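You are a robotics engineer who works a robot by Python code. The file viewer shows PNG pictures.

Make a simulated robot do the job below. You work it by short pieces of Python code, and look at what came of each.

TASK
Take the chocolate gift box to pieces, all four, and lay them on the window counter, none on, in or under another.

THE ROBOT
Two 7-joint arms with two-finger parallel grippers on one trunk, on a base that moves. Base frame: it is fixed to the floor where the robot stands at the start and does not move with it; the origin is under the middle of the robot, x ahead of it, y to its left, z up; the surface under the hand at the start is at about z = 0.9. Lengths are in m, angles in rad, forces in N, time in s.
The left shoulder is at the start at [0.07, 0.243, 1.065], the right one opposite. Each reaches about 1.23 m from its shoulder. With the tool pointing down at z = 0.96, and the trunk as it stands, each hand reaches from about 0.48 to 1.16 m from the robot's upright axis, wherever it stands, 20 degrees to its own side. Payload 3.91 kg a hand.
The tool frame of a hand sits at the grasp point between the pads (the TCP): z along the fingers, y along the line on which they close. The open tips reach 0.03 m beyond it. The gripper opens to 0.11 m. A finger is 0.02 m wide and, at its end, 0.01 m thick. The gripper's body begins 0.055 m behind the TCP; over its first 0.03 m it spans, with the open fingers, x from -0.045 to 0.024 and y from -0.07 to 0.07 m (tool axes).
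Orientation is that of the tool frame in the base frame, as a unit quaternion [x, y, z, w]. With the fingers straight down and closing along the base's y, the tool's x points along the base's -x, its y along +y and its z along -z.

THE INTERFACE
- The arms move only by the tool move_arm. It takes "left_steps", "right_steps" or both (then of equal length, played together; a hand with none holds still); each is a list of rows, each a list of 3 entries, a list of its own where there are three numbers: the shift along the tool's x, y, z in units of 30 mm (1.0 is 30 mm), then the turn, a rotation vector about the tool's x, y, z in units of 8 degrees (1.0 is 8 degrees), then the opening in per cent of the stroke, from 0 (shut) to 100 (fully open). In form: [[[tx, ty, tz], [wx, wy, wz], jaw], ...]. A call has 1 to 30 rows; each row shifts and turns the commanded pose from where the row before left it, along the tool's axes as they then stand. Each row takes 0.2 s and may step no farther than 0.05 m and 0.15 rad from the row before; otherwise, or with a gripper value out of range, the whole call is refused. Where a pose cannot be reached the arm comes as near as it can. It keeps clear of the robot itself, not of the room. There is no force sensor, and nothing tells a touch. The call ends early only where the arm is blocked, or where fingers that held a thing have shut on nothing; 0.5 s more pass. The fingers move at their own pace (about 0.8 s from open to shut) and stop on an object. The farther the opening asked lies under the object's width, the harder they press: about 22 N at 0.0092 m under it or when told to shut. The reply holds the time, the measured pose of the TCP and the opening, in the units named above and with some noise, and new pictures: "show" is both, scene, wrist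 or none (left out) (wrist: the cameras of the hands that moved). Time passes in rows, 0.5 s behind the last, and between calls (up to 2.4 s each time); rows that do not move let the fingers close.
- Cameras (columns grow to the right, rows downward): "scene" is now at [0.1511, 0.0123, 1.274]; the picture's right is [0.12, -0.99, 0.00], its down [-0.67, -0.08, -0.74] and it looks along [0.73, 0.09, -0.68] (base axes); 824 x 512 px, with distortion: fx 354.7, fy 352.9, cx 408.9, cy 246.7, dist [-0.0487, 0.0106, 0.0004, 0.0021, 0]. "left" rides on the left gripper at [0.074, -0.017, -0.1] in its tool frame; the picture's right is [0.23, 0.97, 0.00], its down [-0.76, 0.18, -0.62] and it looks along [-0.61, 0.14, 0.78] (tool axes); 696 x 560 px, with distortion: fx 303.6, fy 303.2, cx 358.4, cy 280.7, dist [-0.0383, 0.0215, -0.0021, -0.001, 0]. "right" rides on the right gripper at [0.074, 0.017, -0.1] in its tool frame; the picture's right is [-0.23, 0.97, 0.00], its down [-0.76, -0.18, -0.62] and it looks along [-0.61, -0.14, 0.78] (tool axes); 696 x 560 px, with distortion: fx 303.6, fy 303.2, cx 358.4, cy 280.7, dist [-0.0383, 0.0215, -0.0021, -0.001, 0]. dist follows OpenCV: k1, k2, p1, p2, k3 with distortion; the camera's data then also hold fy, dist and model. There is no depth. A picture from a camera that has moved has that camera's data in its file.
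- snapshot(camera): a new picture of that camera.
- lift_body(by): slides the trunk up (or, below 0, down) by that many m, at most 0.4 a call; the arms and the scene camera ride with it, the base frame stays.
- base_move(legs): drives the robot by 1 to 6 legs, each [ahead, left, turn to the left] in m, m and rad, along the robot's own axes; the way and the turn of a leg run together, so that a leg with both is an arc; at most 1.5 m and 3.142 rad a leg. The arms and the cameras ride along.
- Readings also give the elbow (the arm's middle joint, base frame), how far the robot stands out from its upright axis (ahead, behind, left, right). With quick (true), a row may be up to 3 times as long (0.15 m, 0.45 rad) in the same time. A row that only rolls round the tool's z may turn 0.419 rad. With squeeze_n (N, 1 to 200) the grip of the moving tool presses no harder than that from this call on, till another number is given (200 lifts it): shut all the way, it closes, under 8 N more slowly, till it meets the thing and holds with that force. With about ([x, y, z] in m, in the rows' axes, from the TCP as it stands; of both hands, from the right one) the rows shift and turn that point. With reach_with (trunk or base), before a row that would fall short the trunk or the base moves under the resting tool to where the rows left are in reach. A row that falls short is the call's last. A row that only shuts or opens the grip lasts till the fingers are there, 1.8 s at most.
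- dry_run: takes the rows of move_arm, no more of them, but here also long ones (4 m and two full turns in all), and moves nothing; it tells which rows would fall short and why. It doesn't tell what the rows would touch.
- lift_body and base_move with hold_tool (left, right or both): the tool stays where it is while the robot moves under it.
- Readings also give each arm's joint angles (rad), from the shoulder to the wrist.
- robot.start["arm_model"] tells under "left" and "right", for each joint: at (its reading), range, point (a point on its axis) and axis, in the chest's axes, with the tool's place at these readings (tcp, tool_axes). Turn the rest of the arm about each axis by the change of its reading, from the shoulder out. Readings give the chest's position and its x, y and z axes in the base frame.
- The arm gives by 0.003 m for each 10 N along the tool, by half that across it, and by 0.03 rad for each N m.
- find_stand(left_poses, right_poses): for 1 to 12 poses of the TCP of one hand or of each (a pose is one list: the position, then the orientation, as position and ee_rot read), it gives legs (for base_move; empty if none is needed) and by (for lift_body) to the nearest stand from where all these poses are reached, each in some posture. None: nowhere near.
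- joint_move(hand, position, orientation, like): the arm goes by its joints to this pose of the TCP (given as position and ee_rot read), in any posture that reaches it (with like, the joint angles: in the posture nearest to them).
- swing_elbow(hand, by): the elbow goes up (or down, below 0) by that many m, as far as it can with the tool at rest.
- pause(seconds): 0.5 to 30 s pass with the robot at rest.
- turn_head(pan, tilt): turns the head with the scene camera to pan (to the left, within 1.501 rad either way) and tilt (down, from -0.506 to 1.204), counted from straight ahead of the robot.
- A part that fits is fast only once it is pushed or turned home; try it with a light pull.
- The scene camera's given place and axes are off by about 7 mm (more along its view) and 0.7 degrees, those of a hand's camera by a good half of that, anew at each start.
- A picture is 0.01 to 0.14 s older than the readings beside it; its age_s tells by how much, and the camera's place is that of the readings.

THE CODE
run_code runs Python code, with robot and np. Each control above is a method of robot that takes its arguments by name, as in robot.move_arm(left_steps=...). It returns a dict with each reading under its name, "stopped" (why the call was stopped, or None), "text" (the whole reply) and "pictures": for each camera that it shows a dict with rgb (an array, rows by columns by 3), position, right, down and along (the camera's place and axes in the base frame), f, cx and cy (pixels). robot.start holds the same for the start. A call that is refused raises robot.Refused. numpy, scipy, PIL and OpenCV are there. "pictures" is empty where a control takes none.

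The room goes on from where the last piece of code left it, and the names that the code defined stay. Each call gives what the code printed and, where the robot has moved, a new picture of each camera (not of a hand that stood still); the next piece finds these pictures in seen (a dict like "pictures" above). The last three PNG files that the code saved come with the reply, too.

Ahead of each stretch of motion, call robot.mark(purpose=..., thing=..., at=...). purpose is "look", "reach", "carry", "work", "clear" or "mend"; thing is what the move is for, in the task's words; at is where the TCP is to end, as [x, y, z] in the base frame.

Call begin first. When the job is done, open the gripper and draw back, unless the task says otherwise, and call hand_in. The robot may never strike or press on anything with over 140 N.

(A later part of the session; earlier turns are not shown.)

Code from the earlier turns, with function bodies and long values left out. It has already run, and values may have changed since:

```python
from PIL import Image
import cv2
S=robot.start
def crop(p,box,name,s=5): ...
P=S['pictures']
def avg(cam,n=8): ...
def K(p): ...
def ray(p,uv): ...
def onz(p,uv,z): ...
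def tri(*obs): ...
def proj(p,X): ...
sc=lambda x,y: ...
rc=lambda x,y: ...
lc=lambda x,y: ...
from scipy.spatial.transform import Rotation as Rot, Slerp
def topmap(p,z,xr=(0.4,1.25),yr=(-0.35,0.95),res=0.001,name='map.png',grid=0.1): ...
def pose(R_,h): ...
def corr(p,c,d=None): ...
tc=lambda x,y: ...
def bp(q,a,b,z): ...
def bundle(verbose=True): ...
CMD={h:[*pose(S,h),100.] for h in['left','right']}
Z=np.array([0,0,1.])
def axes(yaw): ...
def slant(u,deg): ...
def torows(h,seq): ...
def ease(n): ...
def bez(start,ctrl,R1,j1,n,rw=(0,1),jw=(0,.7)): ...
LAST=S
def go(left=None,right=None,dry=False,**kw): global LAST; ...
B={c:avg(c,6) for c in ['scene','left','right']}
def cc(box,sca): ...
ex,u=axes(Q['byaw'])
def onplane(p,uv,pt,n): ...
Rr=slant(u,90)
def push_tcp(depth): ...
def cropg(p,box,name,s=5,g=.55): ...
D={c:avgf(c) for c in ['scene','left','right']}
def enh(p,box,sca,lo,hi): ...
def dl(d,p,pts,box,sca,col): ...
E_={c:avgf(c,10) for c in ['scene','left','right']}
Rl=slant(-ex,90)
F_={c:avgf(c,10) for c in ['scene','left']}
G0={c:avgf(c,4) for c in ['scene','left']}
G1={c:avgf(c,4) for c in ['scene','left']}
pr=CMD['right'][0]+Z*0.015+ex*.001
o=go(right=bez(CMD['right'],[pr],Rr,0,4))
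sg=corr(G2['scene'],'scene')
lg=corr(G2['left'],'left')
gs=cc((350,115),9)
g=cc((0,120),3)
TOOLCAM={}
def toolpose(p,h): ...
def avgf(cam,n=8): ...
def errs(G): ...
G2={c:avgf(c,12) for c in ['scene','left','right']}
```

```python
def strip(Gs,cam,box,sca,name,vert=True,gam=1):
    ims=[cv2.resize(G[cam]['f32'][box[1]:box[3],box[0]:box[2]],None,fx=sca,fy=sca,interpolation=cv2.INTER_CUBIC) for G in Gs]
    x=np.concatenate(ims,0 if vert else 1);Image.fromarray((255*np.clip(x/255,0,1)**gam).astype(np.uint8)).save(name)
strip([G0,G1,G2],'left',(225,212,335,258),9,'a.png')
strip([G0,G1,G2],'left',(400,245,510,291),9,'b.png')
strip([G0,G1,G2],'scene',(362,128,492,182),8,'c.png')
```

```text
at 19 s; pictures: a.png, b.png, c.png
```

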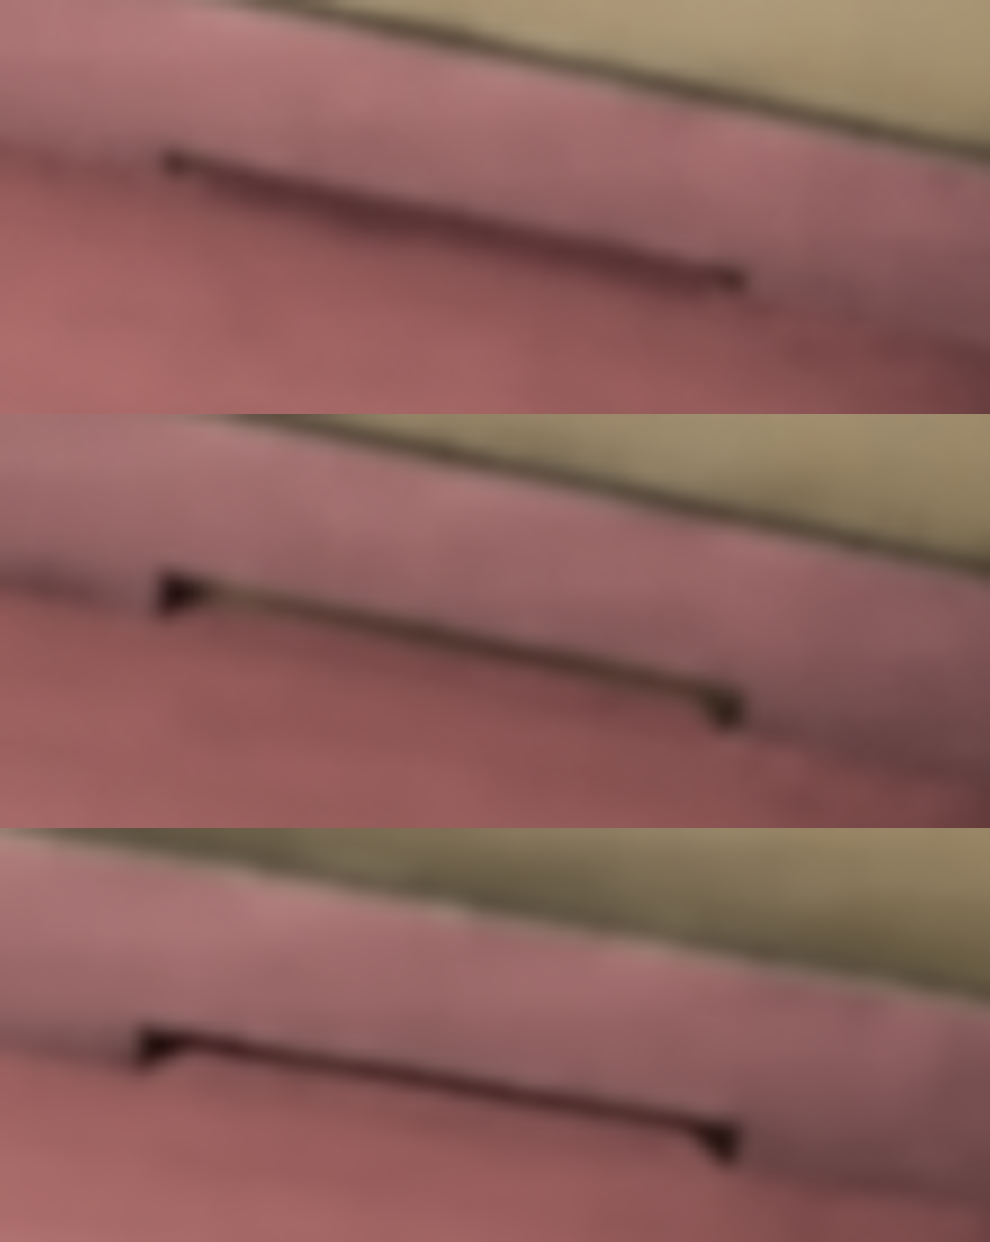

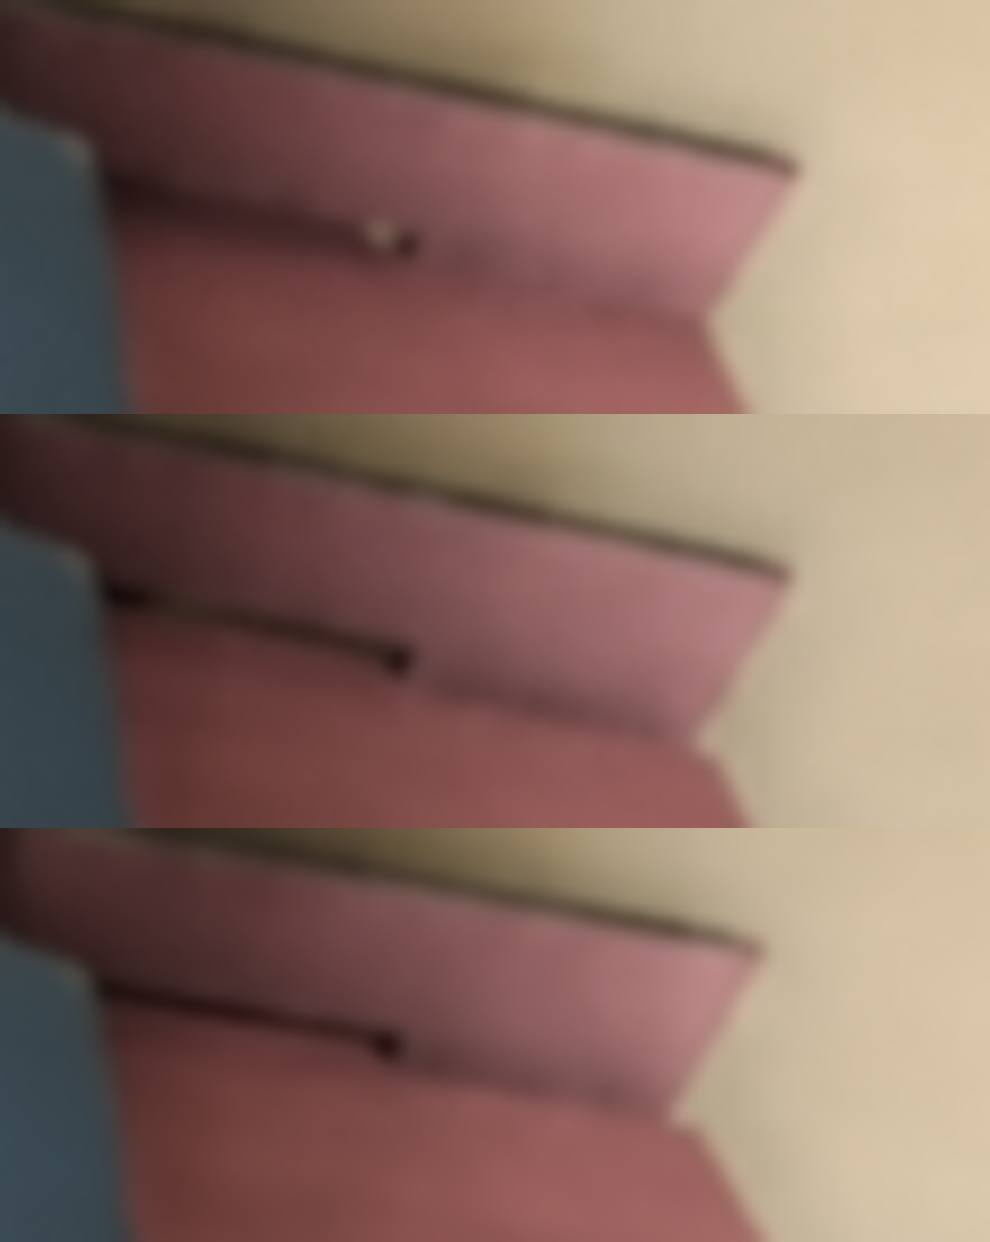

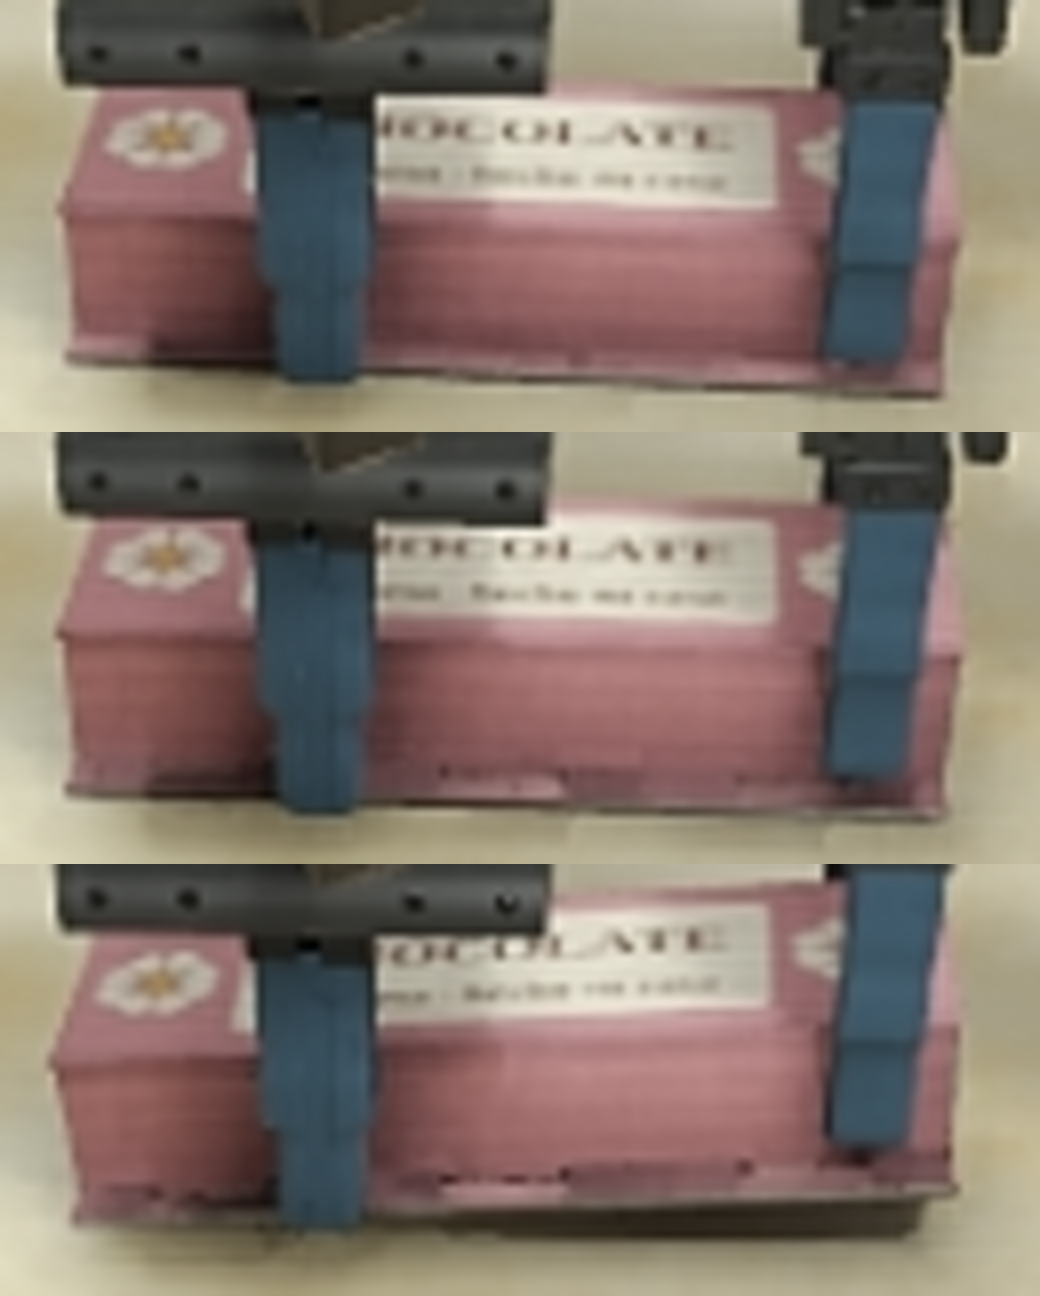

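```python
C=np.array([0.8118,0.0608,0])
p1=CMD['right'][0].copy();p1[2]=0.939
Rr2=slant(u,55)
tip=C+Z*(0.938-0.009+0.0095*np.cos(np.radians(55)))-u*0.002
p2=tip-Rr2.apply([0,0,.03])
robot.mark(purpose='mend',thing='cover of the gift box (regrip at the middle)',at=list(map(float,p2)))
Rs=bez(CMD['right'],[p1],Rr,0,4)+[(p1,Rr,92)]
Rs+=bez(Rs[-1],[p1+Z*.02+u*.02,p2],Rr2,92,8)
pl=CMD['left'][0]+Z*.003
o=go(bez(CMD['left'],[pl],Rl,0,4),Rs)
H0={c:avgf(c,6) for c in ['scene','left','right']}
cropg(H0['left'],(0,120,560,360),'b.png',3,.8)
crop(H0['scene'],(350,115,500,195),'c.png',9)
```

```text
stopped None t 23.2
left [0.7575 0.1052 0.9336] err [-0.0008 -0.0029  0.0056] rot [-0.0039 -0.0041  0.0017] grip 0.0002 q [1.672, 0.672, -1.574, 1.834, 1.653, -1.597, 1.203] elbow [0.5155, 0.551, 1.1108]
right [0.8109 0.0414 0.96  ] err [-0.0016 -0.0002  0.001 ] rot [-0.0005  0.0015  0.0012] grip 0.1009 q [1.644, 0.557, -1.56, 1.662, -1.192, 1.082, -0.578] elbow [0.5461, -0.4957, 1.1021]
at 23 s; pictures: scene, right, left, b.png, c.png
```

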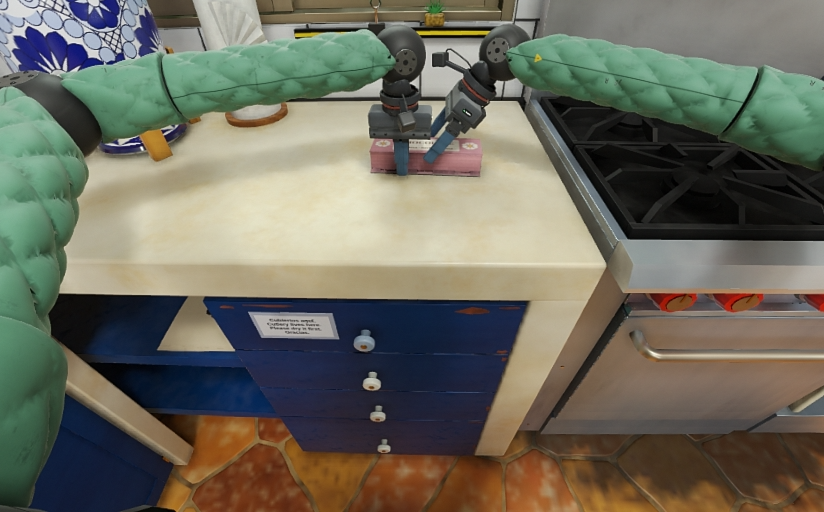

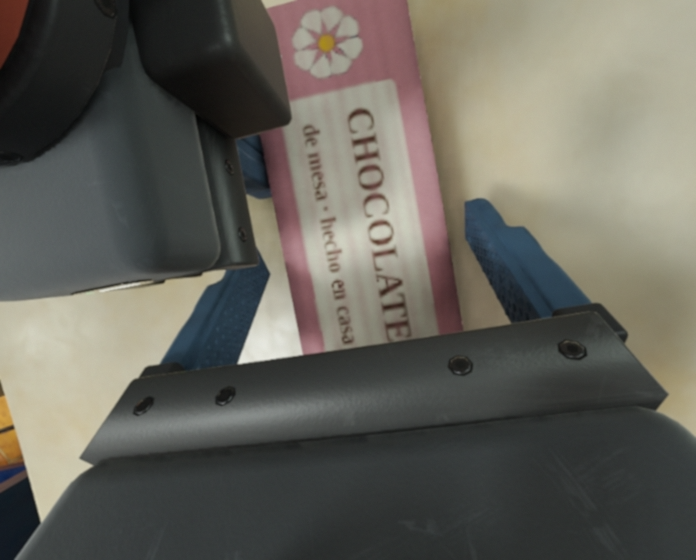

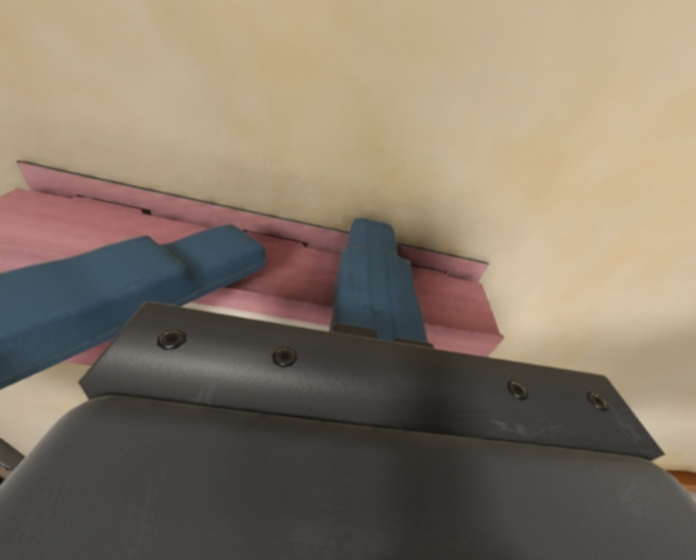

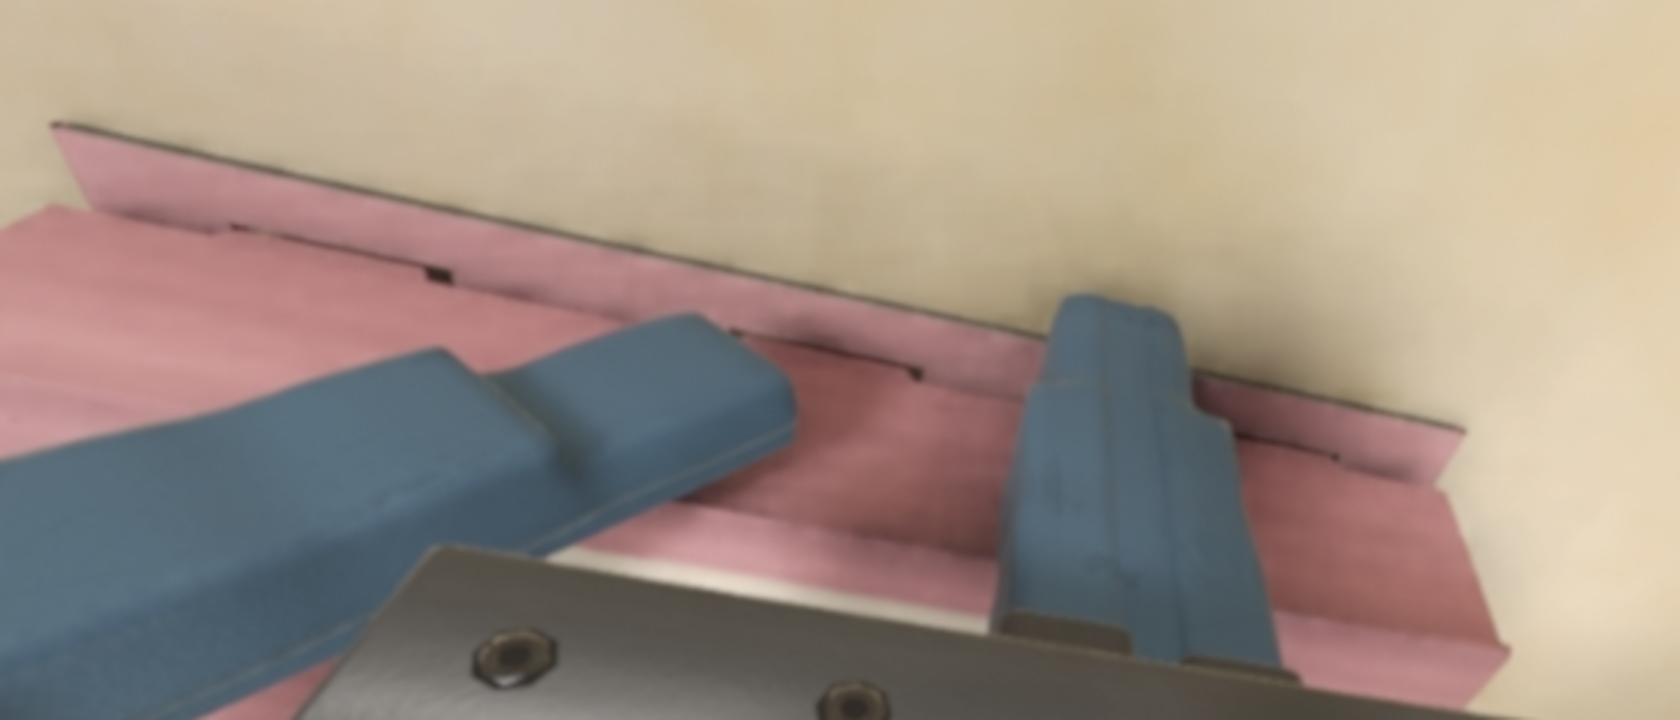

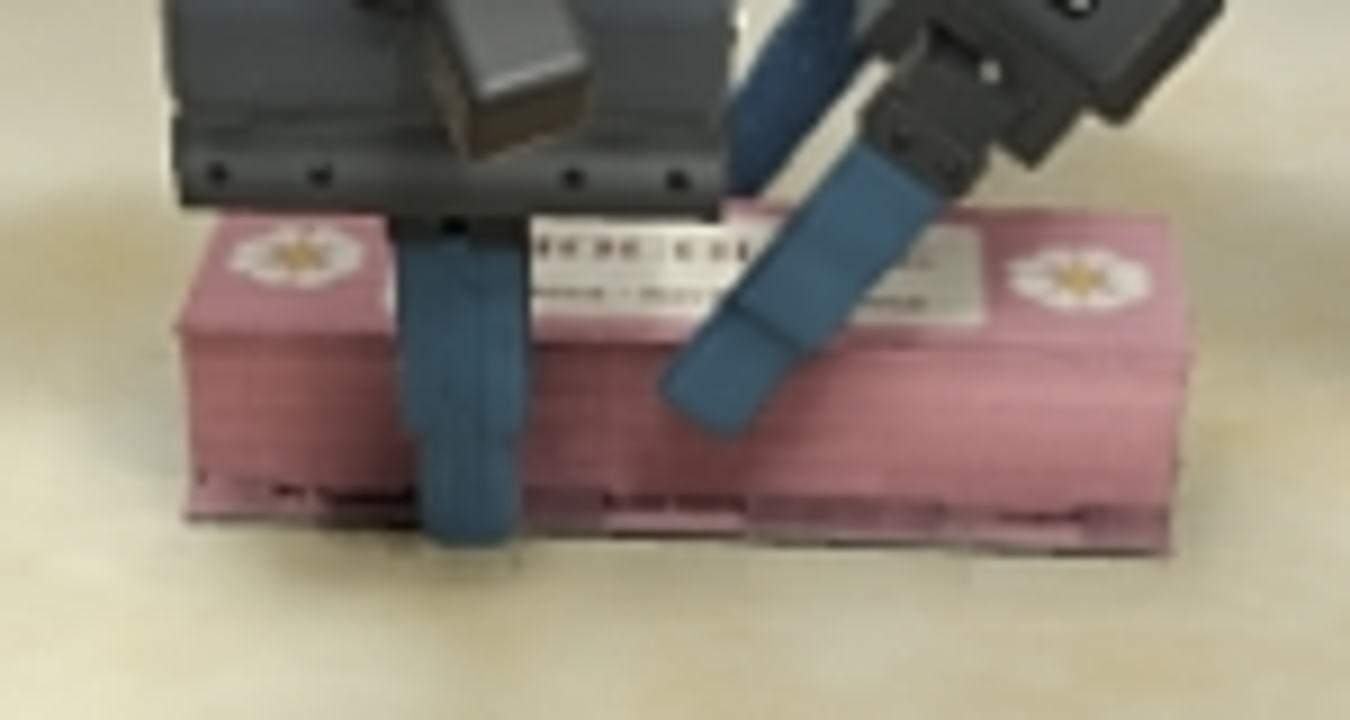

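```python
sg=corr(H0['scene'],'scene');lg=corr(H0['left'],'left');rg=corr(H0['right'],'right');gs=cc((350,115),9);g=cc((0,120),3)
for n,a,b in[('flange L',(184,513),(1467,431)),('flange R',(1172,546),(50,126)),('top near L',(174,326),(1512,650)),('wall foot L',(193,478),(1447,492)),('wall foot R',(1170,505),(52,204))]:
    print(n,tri((sg,gs(*a)),(lg,g(*b))))
print('flower L',tri((sg,gs(297,256)),(rg,(325.5,43))))
for uv in[(408,0),(435,160),(463,331)]:
    print('far edge',[onz(rg,uv,z) for z in(.936,.94)])
for uv in[(1172,216),(900,208),(218,205)]:
    print('far edge scene',[onz(sg,gs(*uv),z) for z in(.936,.94)])
strip([G0,H0],'scene',(362,128,492,182),11,'c.png')
crop(H0['right'],(230,0,500,360),'a.png',4)
```

```text
flange L (array([0.7557, 0.1702, 0.9015]), [0.0001, 0.0001])
flange R (array([ 0.7647, -0.0502,  0.901 ]), [0.0001, 0.0001])
top near L (array([0.7688, 0.1716, 0.9407]), [0.0003, 0.0003])
wall foot L (array([0.7663, 0.1705, 0.9049]), [0.0007, 0.0007])
wall foot R (array([ 0.7741, -0.0496,  0.906 ]), [0.0002, 0.0002])
flower L (array([0.8087, 0.151 , 0.9385]), [0.0006, 0.0006])
far edge [array([0.849 , 0.1615, 0.936 ]), array([0.8484, 0.1584, 0.94  ])]
far edge [array([0.8515, 0.0882, 0.936 ]), array([0.8509, 0.087 , 0.94  ])]
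far edge [array([0.8544, 0.0061, 0.936 ]), array([0.8537, 0.0071, 0.94  ])]
far edge scene [array([ 0.8546, -0.0485,  0.936 ]), array([ 0.8462, -0.0478,  0.94  ])]
far edge scene [array([0.8523, 0.015 , 0.936 ]), array([0.8439, 0.015 , 0.94  ])]
far edge scene [array([0.8389, 0.1761, 0.936 ]), array([0.8307, 0.1742, 0.94  ])]
at 23 s; pictures: c.png, a.png
```

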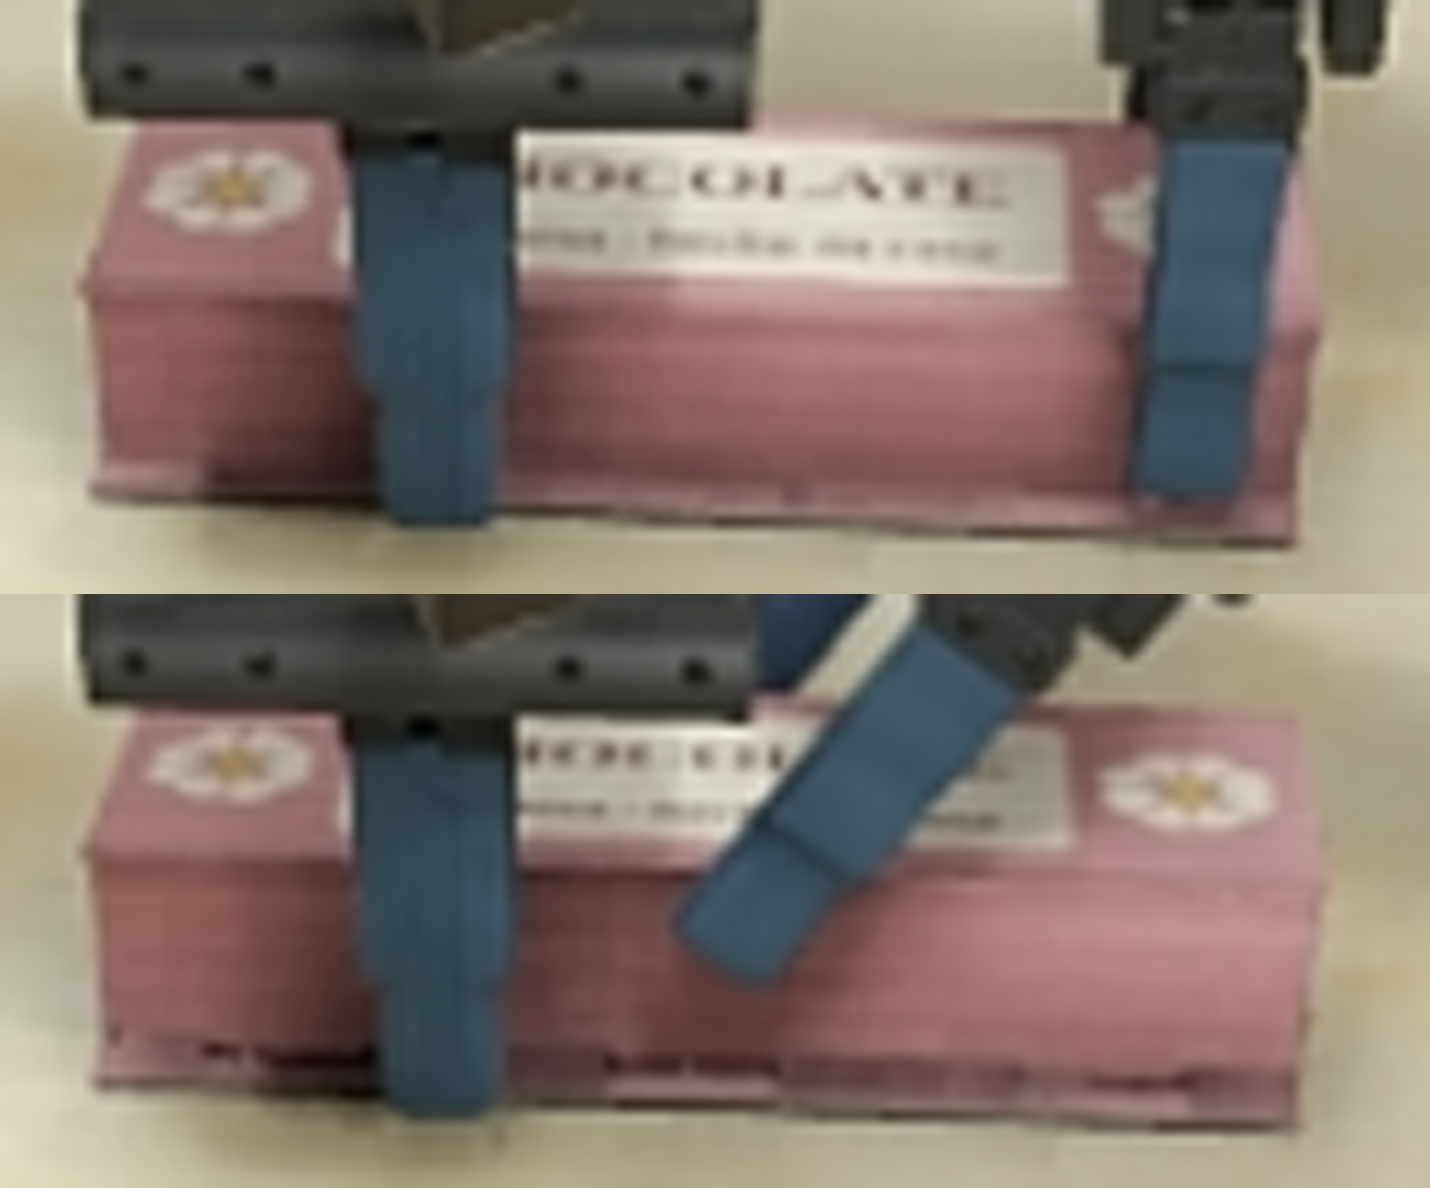

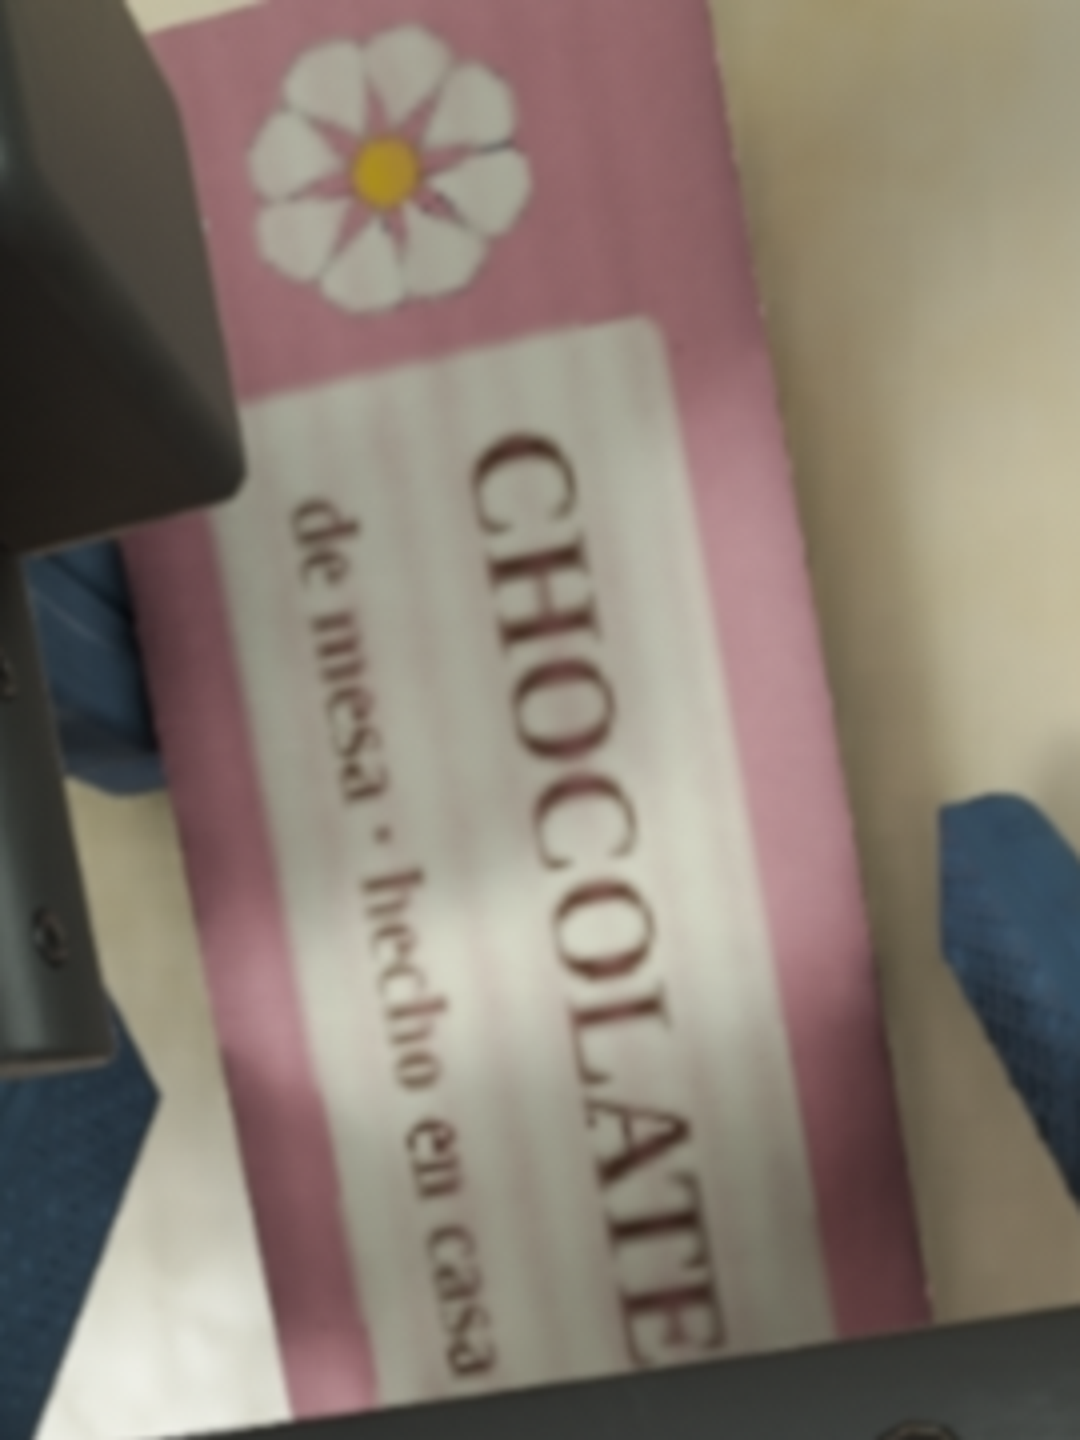

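```python
C=np.array([0.8112,0.0615,0]);HINGE=C+ex*0.0395+Z*0.902
def arc(start,pt,axis,a1,n,j=None):
    p0,R0,j0=start
    return [(pt+Rot.from_rotvec(axis*a1*t).apply(p0-pt),Rot.from_rotvec(axis*a1*t)*R0,j0 if j is None else j) for t in ease(n)]
def gpts(p,R,w):
    out=[]
    def box(x,y,z):
        g=np.stack(np.meshgrid(*[np.linspace(a,b,max(2,int(abs(b-a)/.005)+1)) for a,b in(x,y,z)]),-1).reshape(-1,3);out.append(g)
    for s_ in(-1,1):
        box((-.01,.01),(s_*w/2,s_*(w/2+.01)),(.005,.03));box((-.011,.011),(s_*w/2,s_*(w/2+.015)),(-.055,.005))
    box((-.024,.024),(-.057,.057),(-.1,-.055));box((-.045,-.024),(-.025,.025),(-.11,-.07));box((-.036,.036),(-.036,.036),(-.15,-.1));box((.058,.095),(-.033,.033),(-.125,-.09))
    return p+R.apply(np.concatenate(out))
from scipy.spatial import cKDTree
def gap(a,b): return cKDTree(a).query(b)[0].min()
full=arc((CMD['right'][0],CMD['right'][1],0),HINGE,u,np.radians(58),12)
Lp=gpts(*pose(LAST,'left'),0)
print([(round(gap(Lp,gpts(p,R,.081)),4),round(gpts(p,R,.081)[:,2].min(),4)) for p,R,j in full])
go(right=full,dry=True)
st=(CMD['right'][0]-Z*.001,CMD['right'][1],0)
Rs=[st]*4+arc(st,HINGE,u,np.radians(20),7)
robot.mark(purpose='work',thing='lid of the gift box (swing it open)',at=list(map(float,Rs[-1][0])))
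o=go(right=Rs,squeeze_n=15);print(o['left_position'])
H1={c:avgf(c,6) for c in ['scene','left','right']}
cropg(H1['left'],(0,120,560,360),'b.png',3,.8)
crop(H1['scene'],(350,105,500,185),'c.png',9)
```

```text
[(np.float64(0.0074), np.float64(0.9282)), (np.float64(0.0082), np.float64(0.9273)), (np.float64(0.0041), np.float64(0.926)), (np.float64(0.0008), np.float64(0.9243)), (np.float64(0.0028), np.float64(0.9222)), (np.float64(0.012), np.float64(0.9198)), (np.float64(0.0162), np.float64(0.9171)), (np.float64(0.0199), np.float64(0.9144)), (np.float64(0.0232), np.float64(0.9117)), (np.float64(0.0277), np.float64(0.9094)), (np.float64(0.0324), np.float64(0.9076)), (np.float64(0.0359), np.float64(0.9063))]
DRY every row is in reach {'right_steps': (np.float64(0.007660655511057442), np.float64(0.11101223268906063))}
stopped None t 26.6
right [0.8321 0.042  0.9704] err [-0.0019 -0.0004  0.0024] rot [ 0.0011 -0.0004  0.0113] grip 0.0809 q [1.616, 0.475, -1.524, 1.447, -0.923, 1.326, -0.59] elbow [0.5717, -0.4565, 1.0862]
[0.7579, 0.1054, 0.9336]
at 27 s; pictures: scene, right, b.png, c.png
```

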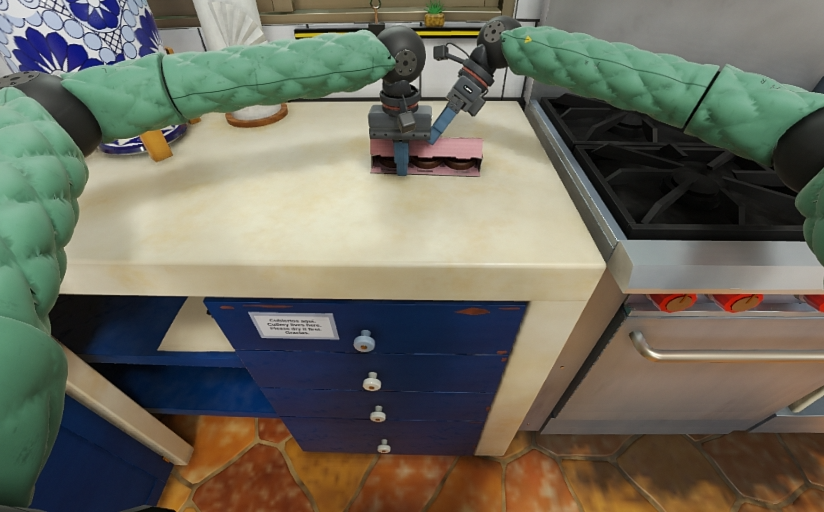

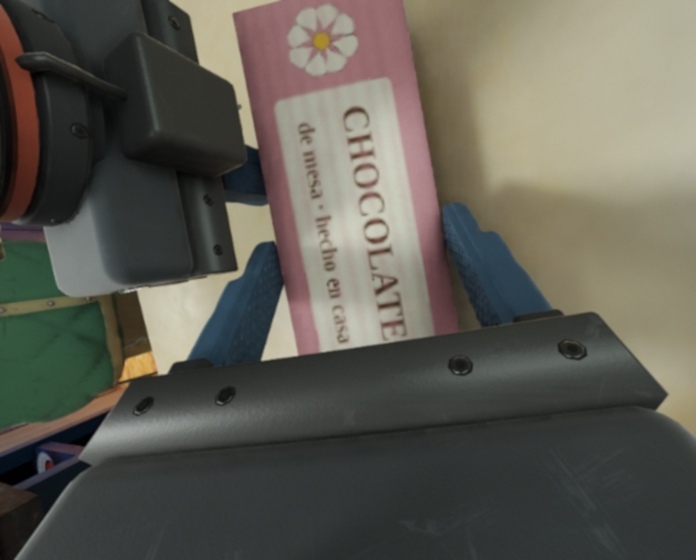

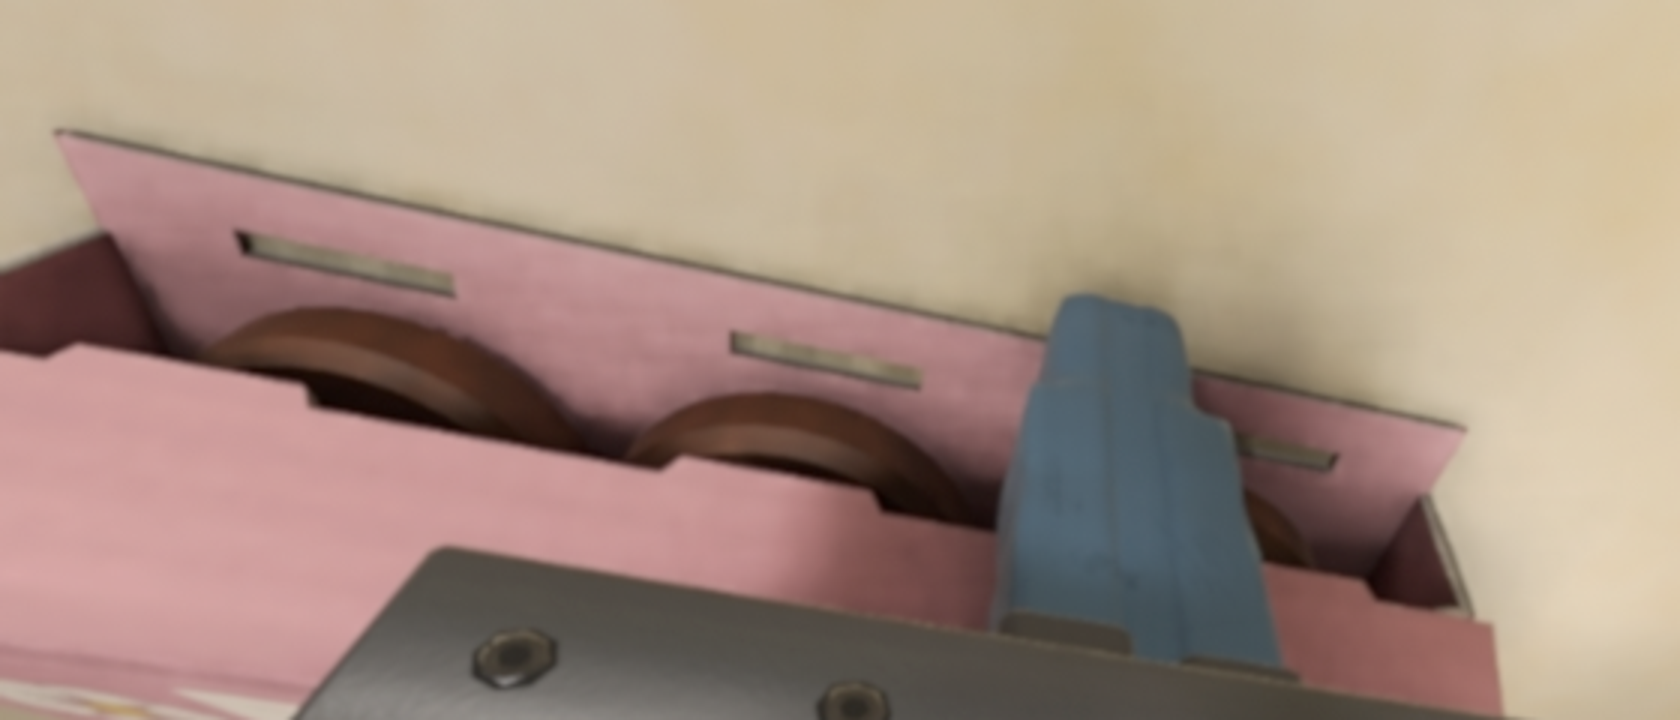

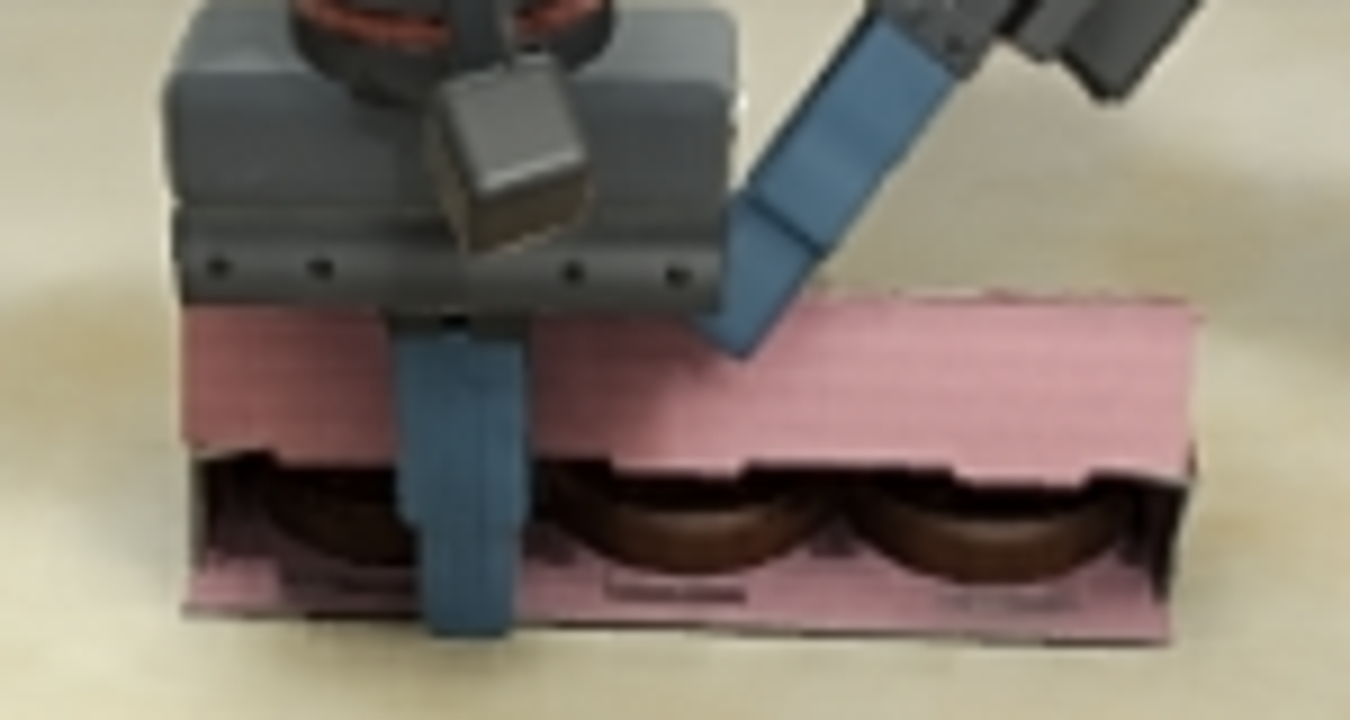

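```python
Rs=arc(CMD['right'],HINGE,u,np.radians(40),10)
print(gpts(*Rs[-1][:2],.081)[:,2].min())
robot.mark(purpose='work',thing='lid of the gift box (swing it open)',at=list(map(float,Rs[-1][0])))
o=go(right=Rs);print(o['left_position'])
H2={c:avgf(c,6) for c in ['scene','left','right']}
cropg(H2['left'],(0,120,560,400),'b.png',3,.8)
crop(H2['scene'],(350,85,530,185),'c.png',8)
```

```text
0.90483306058386
stopped None t 29.5
right [0.8806 0.0433 0.9658] err [ 0.0002 -0.0008  0.0021] rot [ 0.0043 -0.0046  0.0003] grip 0.08 q [1.531, 0.274, -1.504, 0.97, -0.499, 1.787, -0.407] elbow [0.5975, -0.3516, 1.0447]
[0.7575, 0.1055, 0.9336]
at 29 s; pictures: scene, right, b.png, c.png
```

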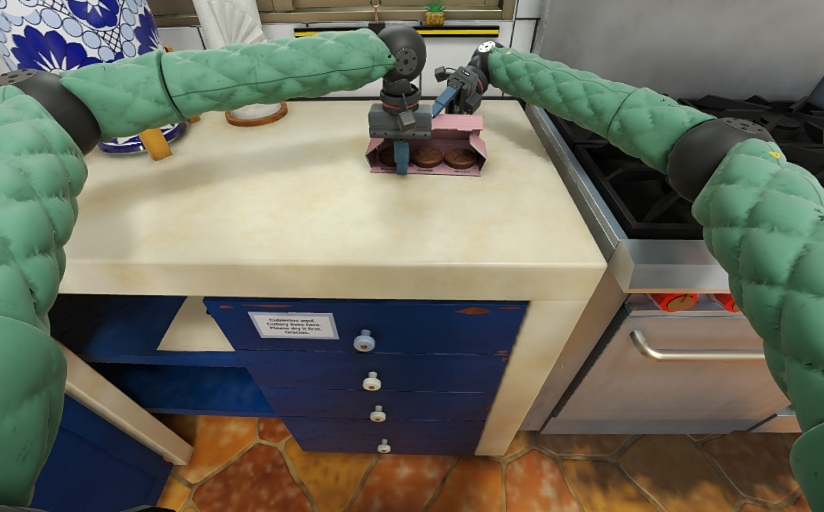

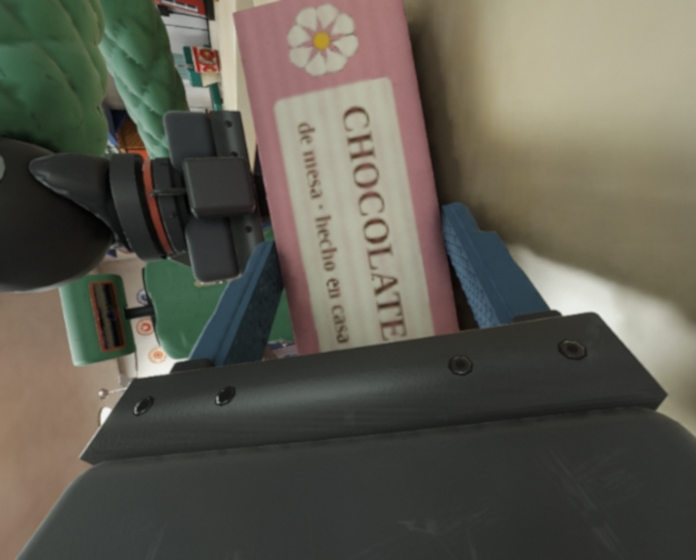

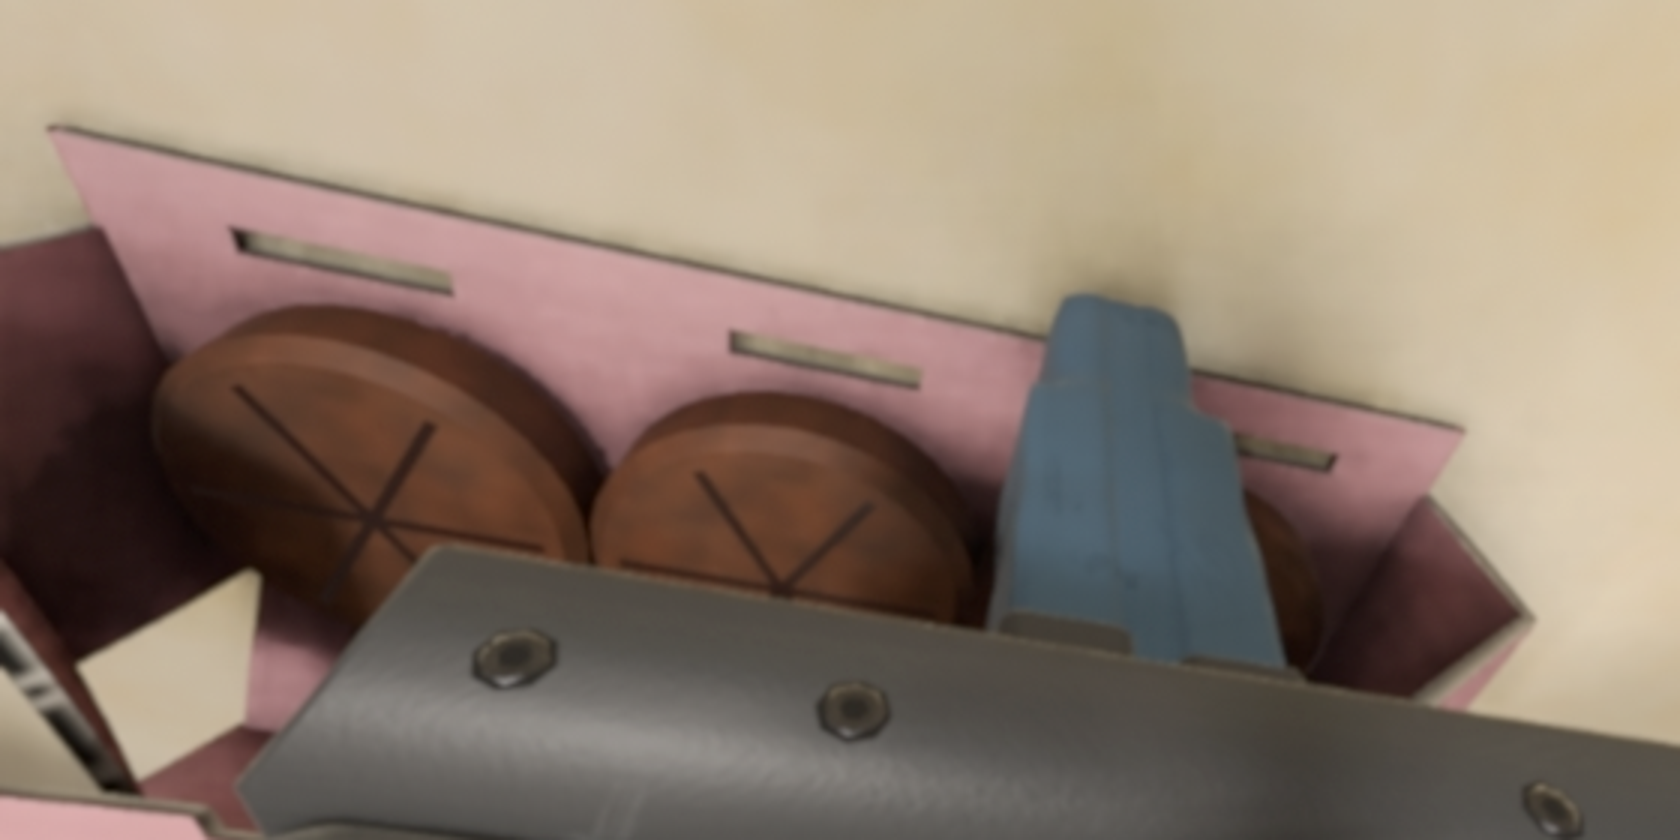

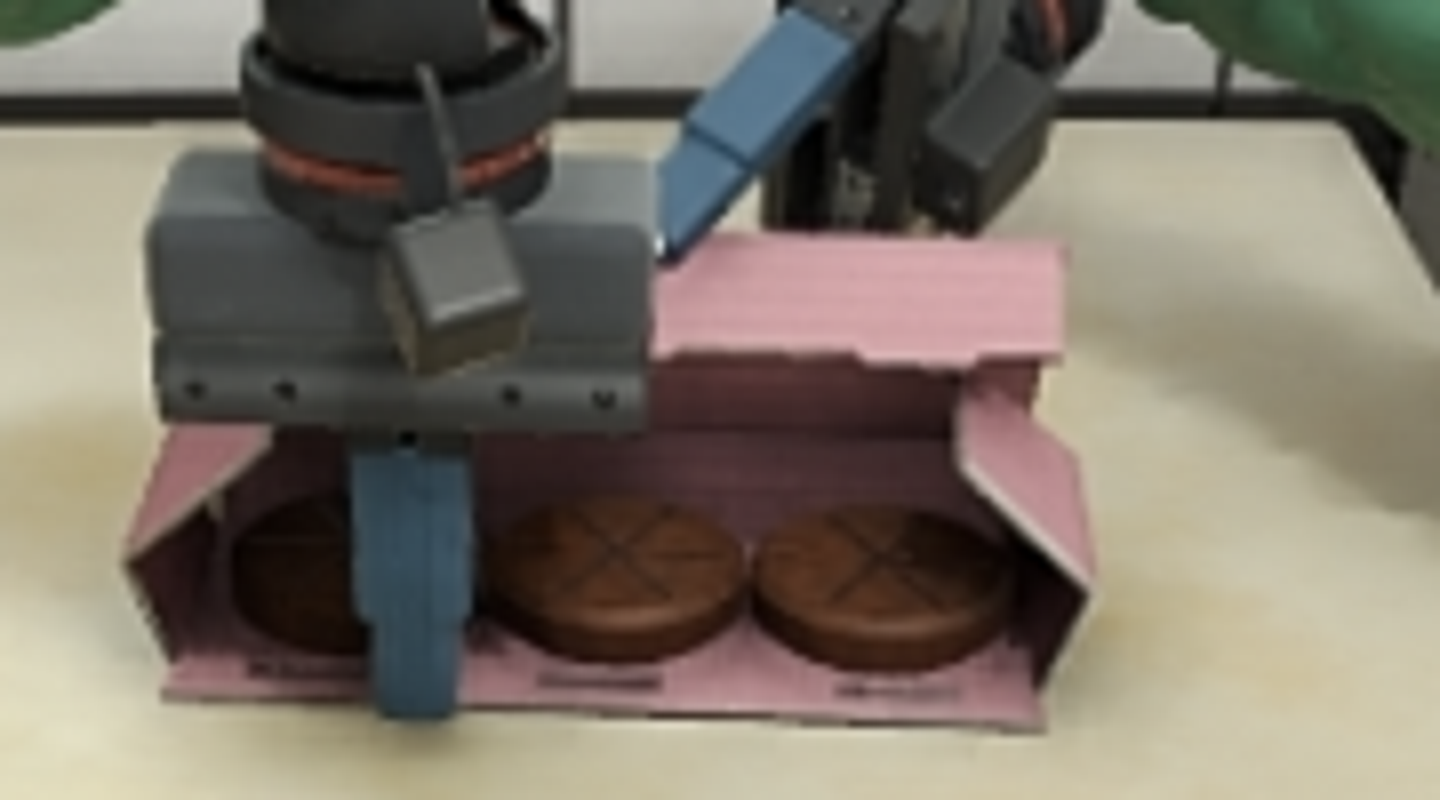

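```python
p0,R0,_=CMD['right'];nrm=ex*np.sin(np.radians(60))+Z*np.cos(np.radians(60))
p1=p0+R0.apply([0,-.005,0])
p2=C-u*.07+ex*0.025+Z*1.07;Rr3=slant(u,68)
Rs=[(p1,R0,86)]*2
Rs+=bez(Rs[-1],[p1+nrm*.055,p1+ex*.03+Z*.115-u*.03,p2],Rr3,86,14,rw=(.12,1))
print([round(gap(Lp,gpts(p,R,.095)),3) for p,R,j in Rs])
for p,R,j in Rs: 
    t=p+R.apply([-.01,.0473,.03])-HINGE;print(np.round([t@nrm-.036,t@ex,t[2]],3),end=' ')
robot.mark(purpose='clear',thing='lid of the gift box',at=list(map(float,p2)))
o=go(right=Rs)
H3={c:avgf(c,6) for c in ['scene','left','right']}
crop(H3['scene'],(350,85,530,185),'c.png',8)
```

```text
[np.float64(0.032), np.float64(0.032), np.float64(0.036), np.float64(0.042), np.float64(0.047), np.float64(0.05), np.float64(0.051), np.float64(0.052), np.float64(0.051), np.float64(0.05), np.float64(0.047), np.float64(0.046), np.float64(0.042), np.float64(0.039), np.float64(0.039), np.float64(0.04)]
[-0.01   0.024  0.01 ] [-0.01   0.024  0.01 ] [-0.005  0.029  0.013] [0.003 0.035 0.018] [0.014 0.043 0.026] [0.029 0.054 0.036] [0.043 0.063 0.049] [0.056 0.069 0.064] [0.067 0.072 0.08 ] [0.074 0.072 0.095] [0.078 0.069 0.109] [0.079 0.063 0.12 ] [0.076 0.055 0.128] [0.071 0.047 0.133] [0.065 0.039 0.136] [0.061 0.033 0.136] stopped None t 32.9
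right [ 0.8365 -0.0103  1.0703] err [-0.0022 -0.0028  0.0003] rot [ 0.0062 -0.0039 -0.0011] grip 0.095 q [1.833, 0.534, -1.592, 1.546, -1.141, 1.354, -0.595] elbow [0.5372, -0.4878, 1.1906]
at 33 s; pictures: scene, right, c.png
```

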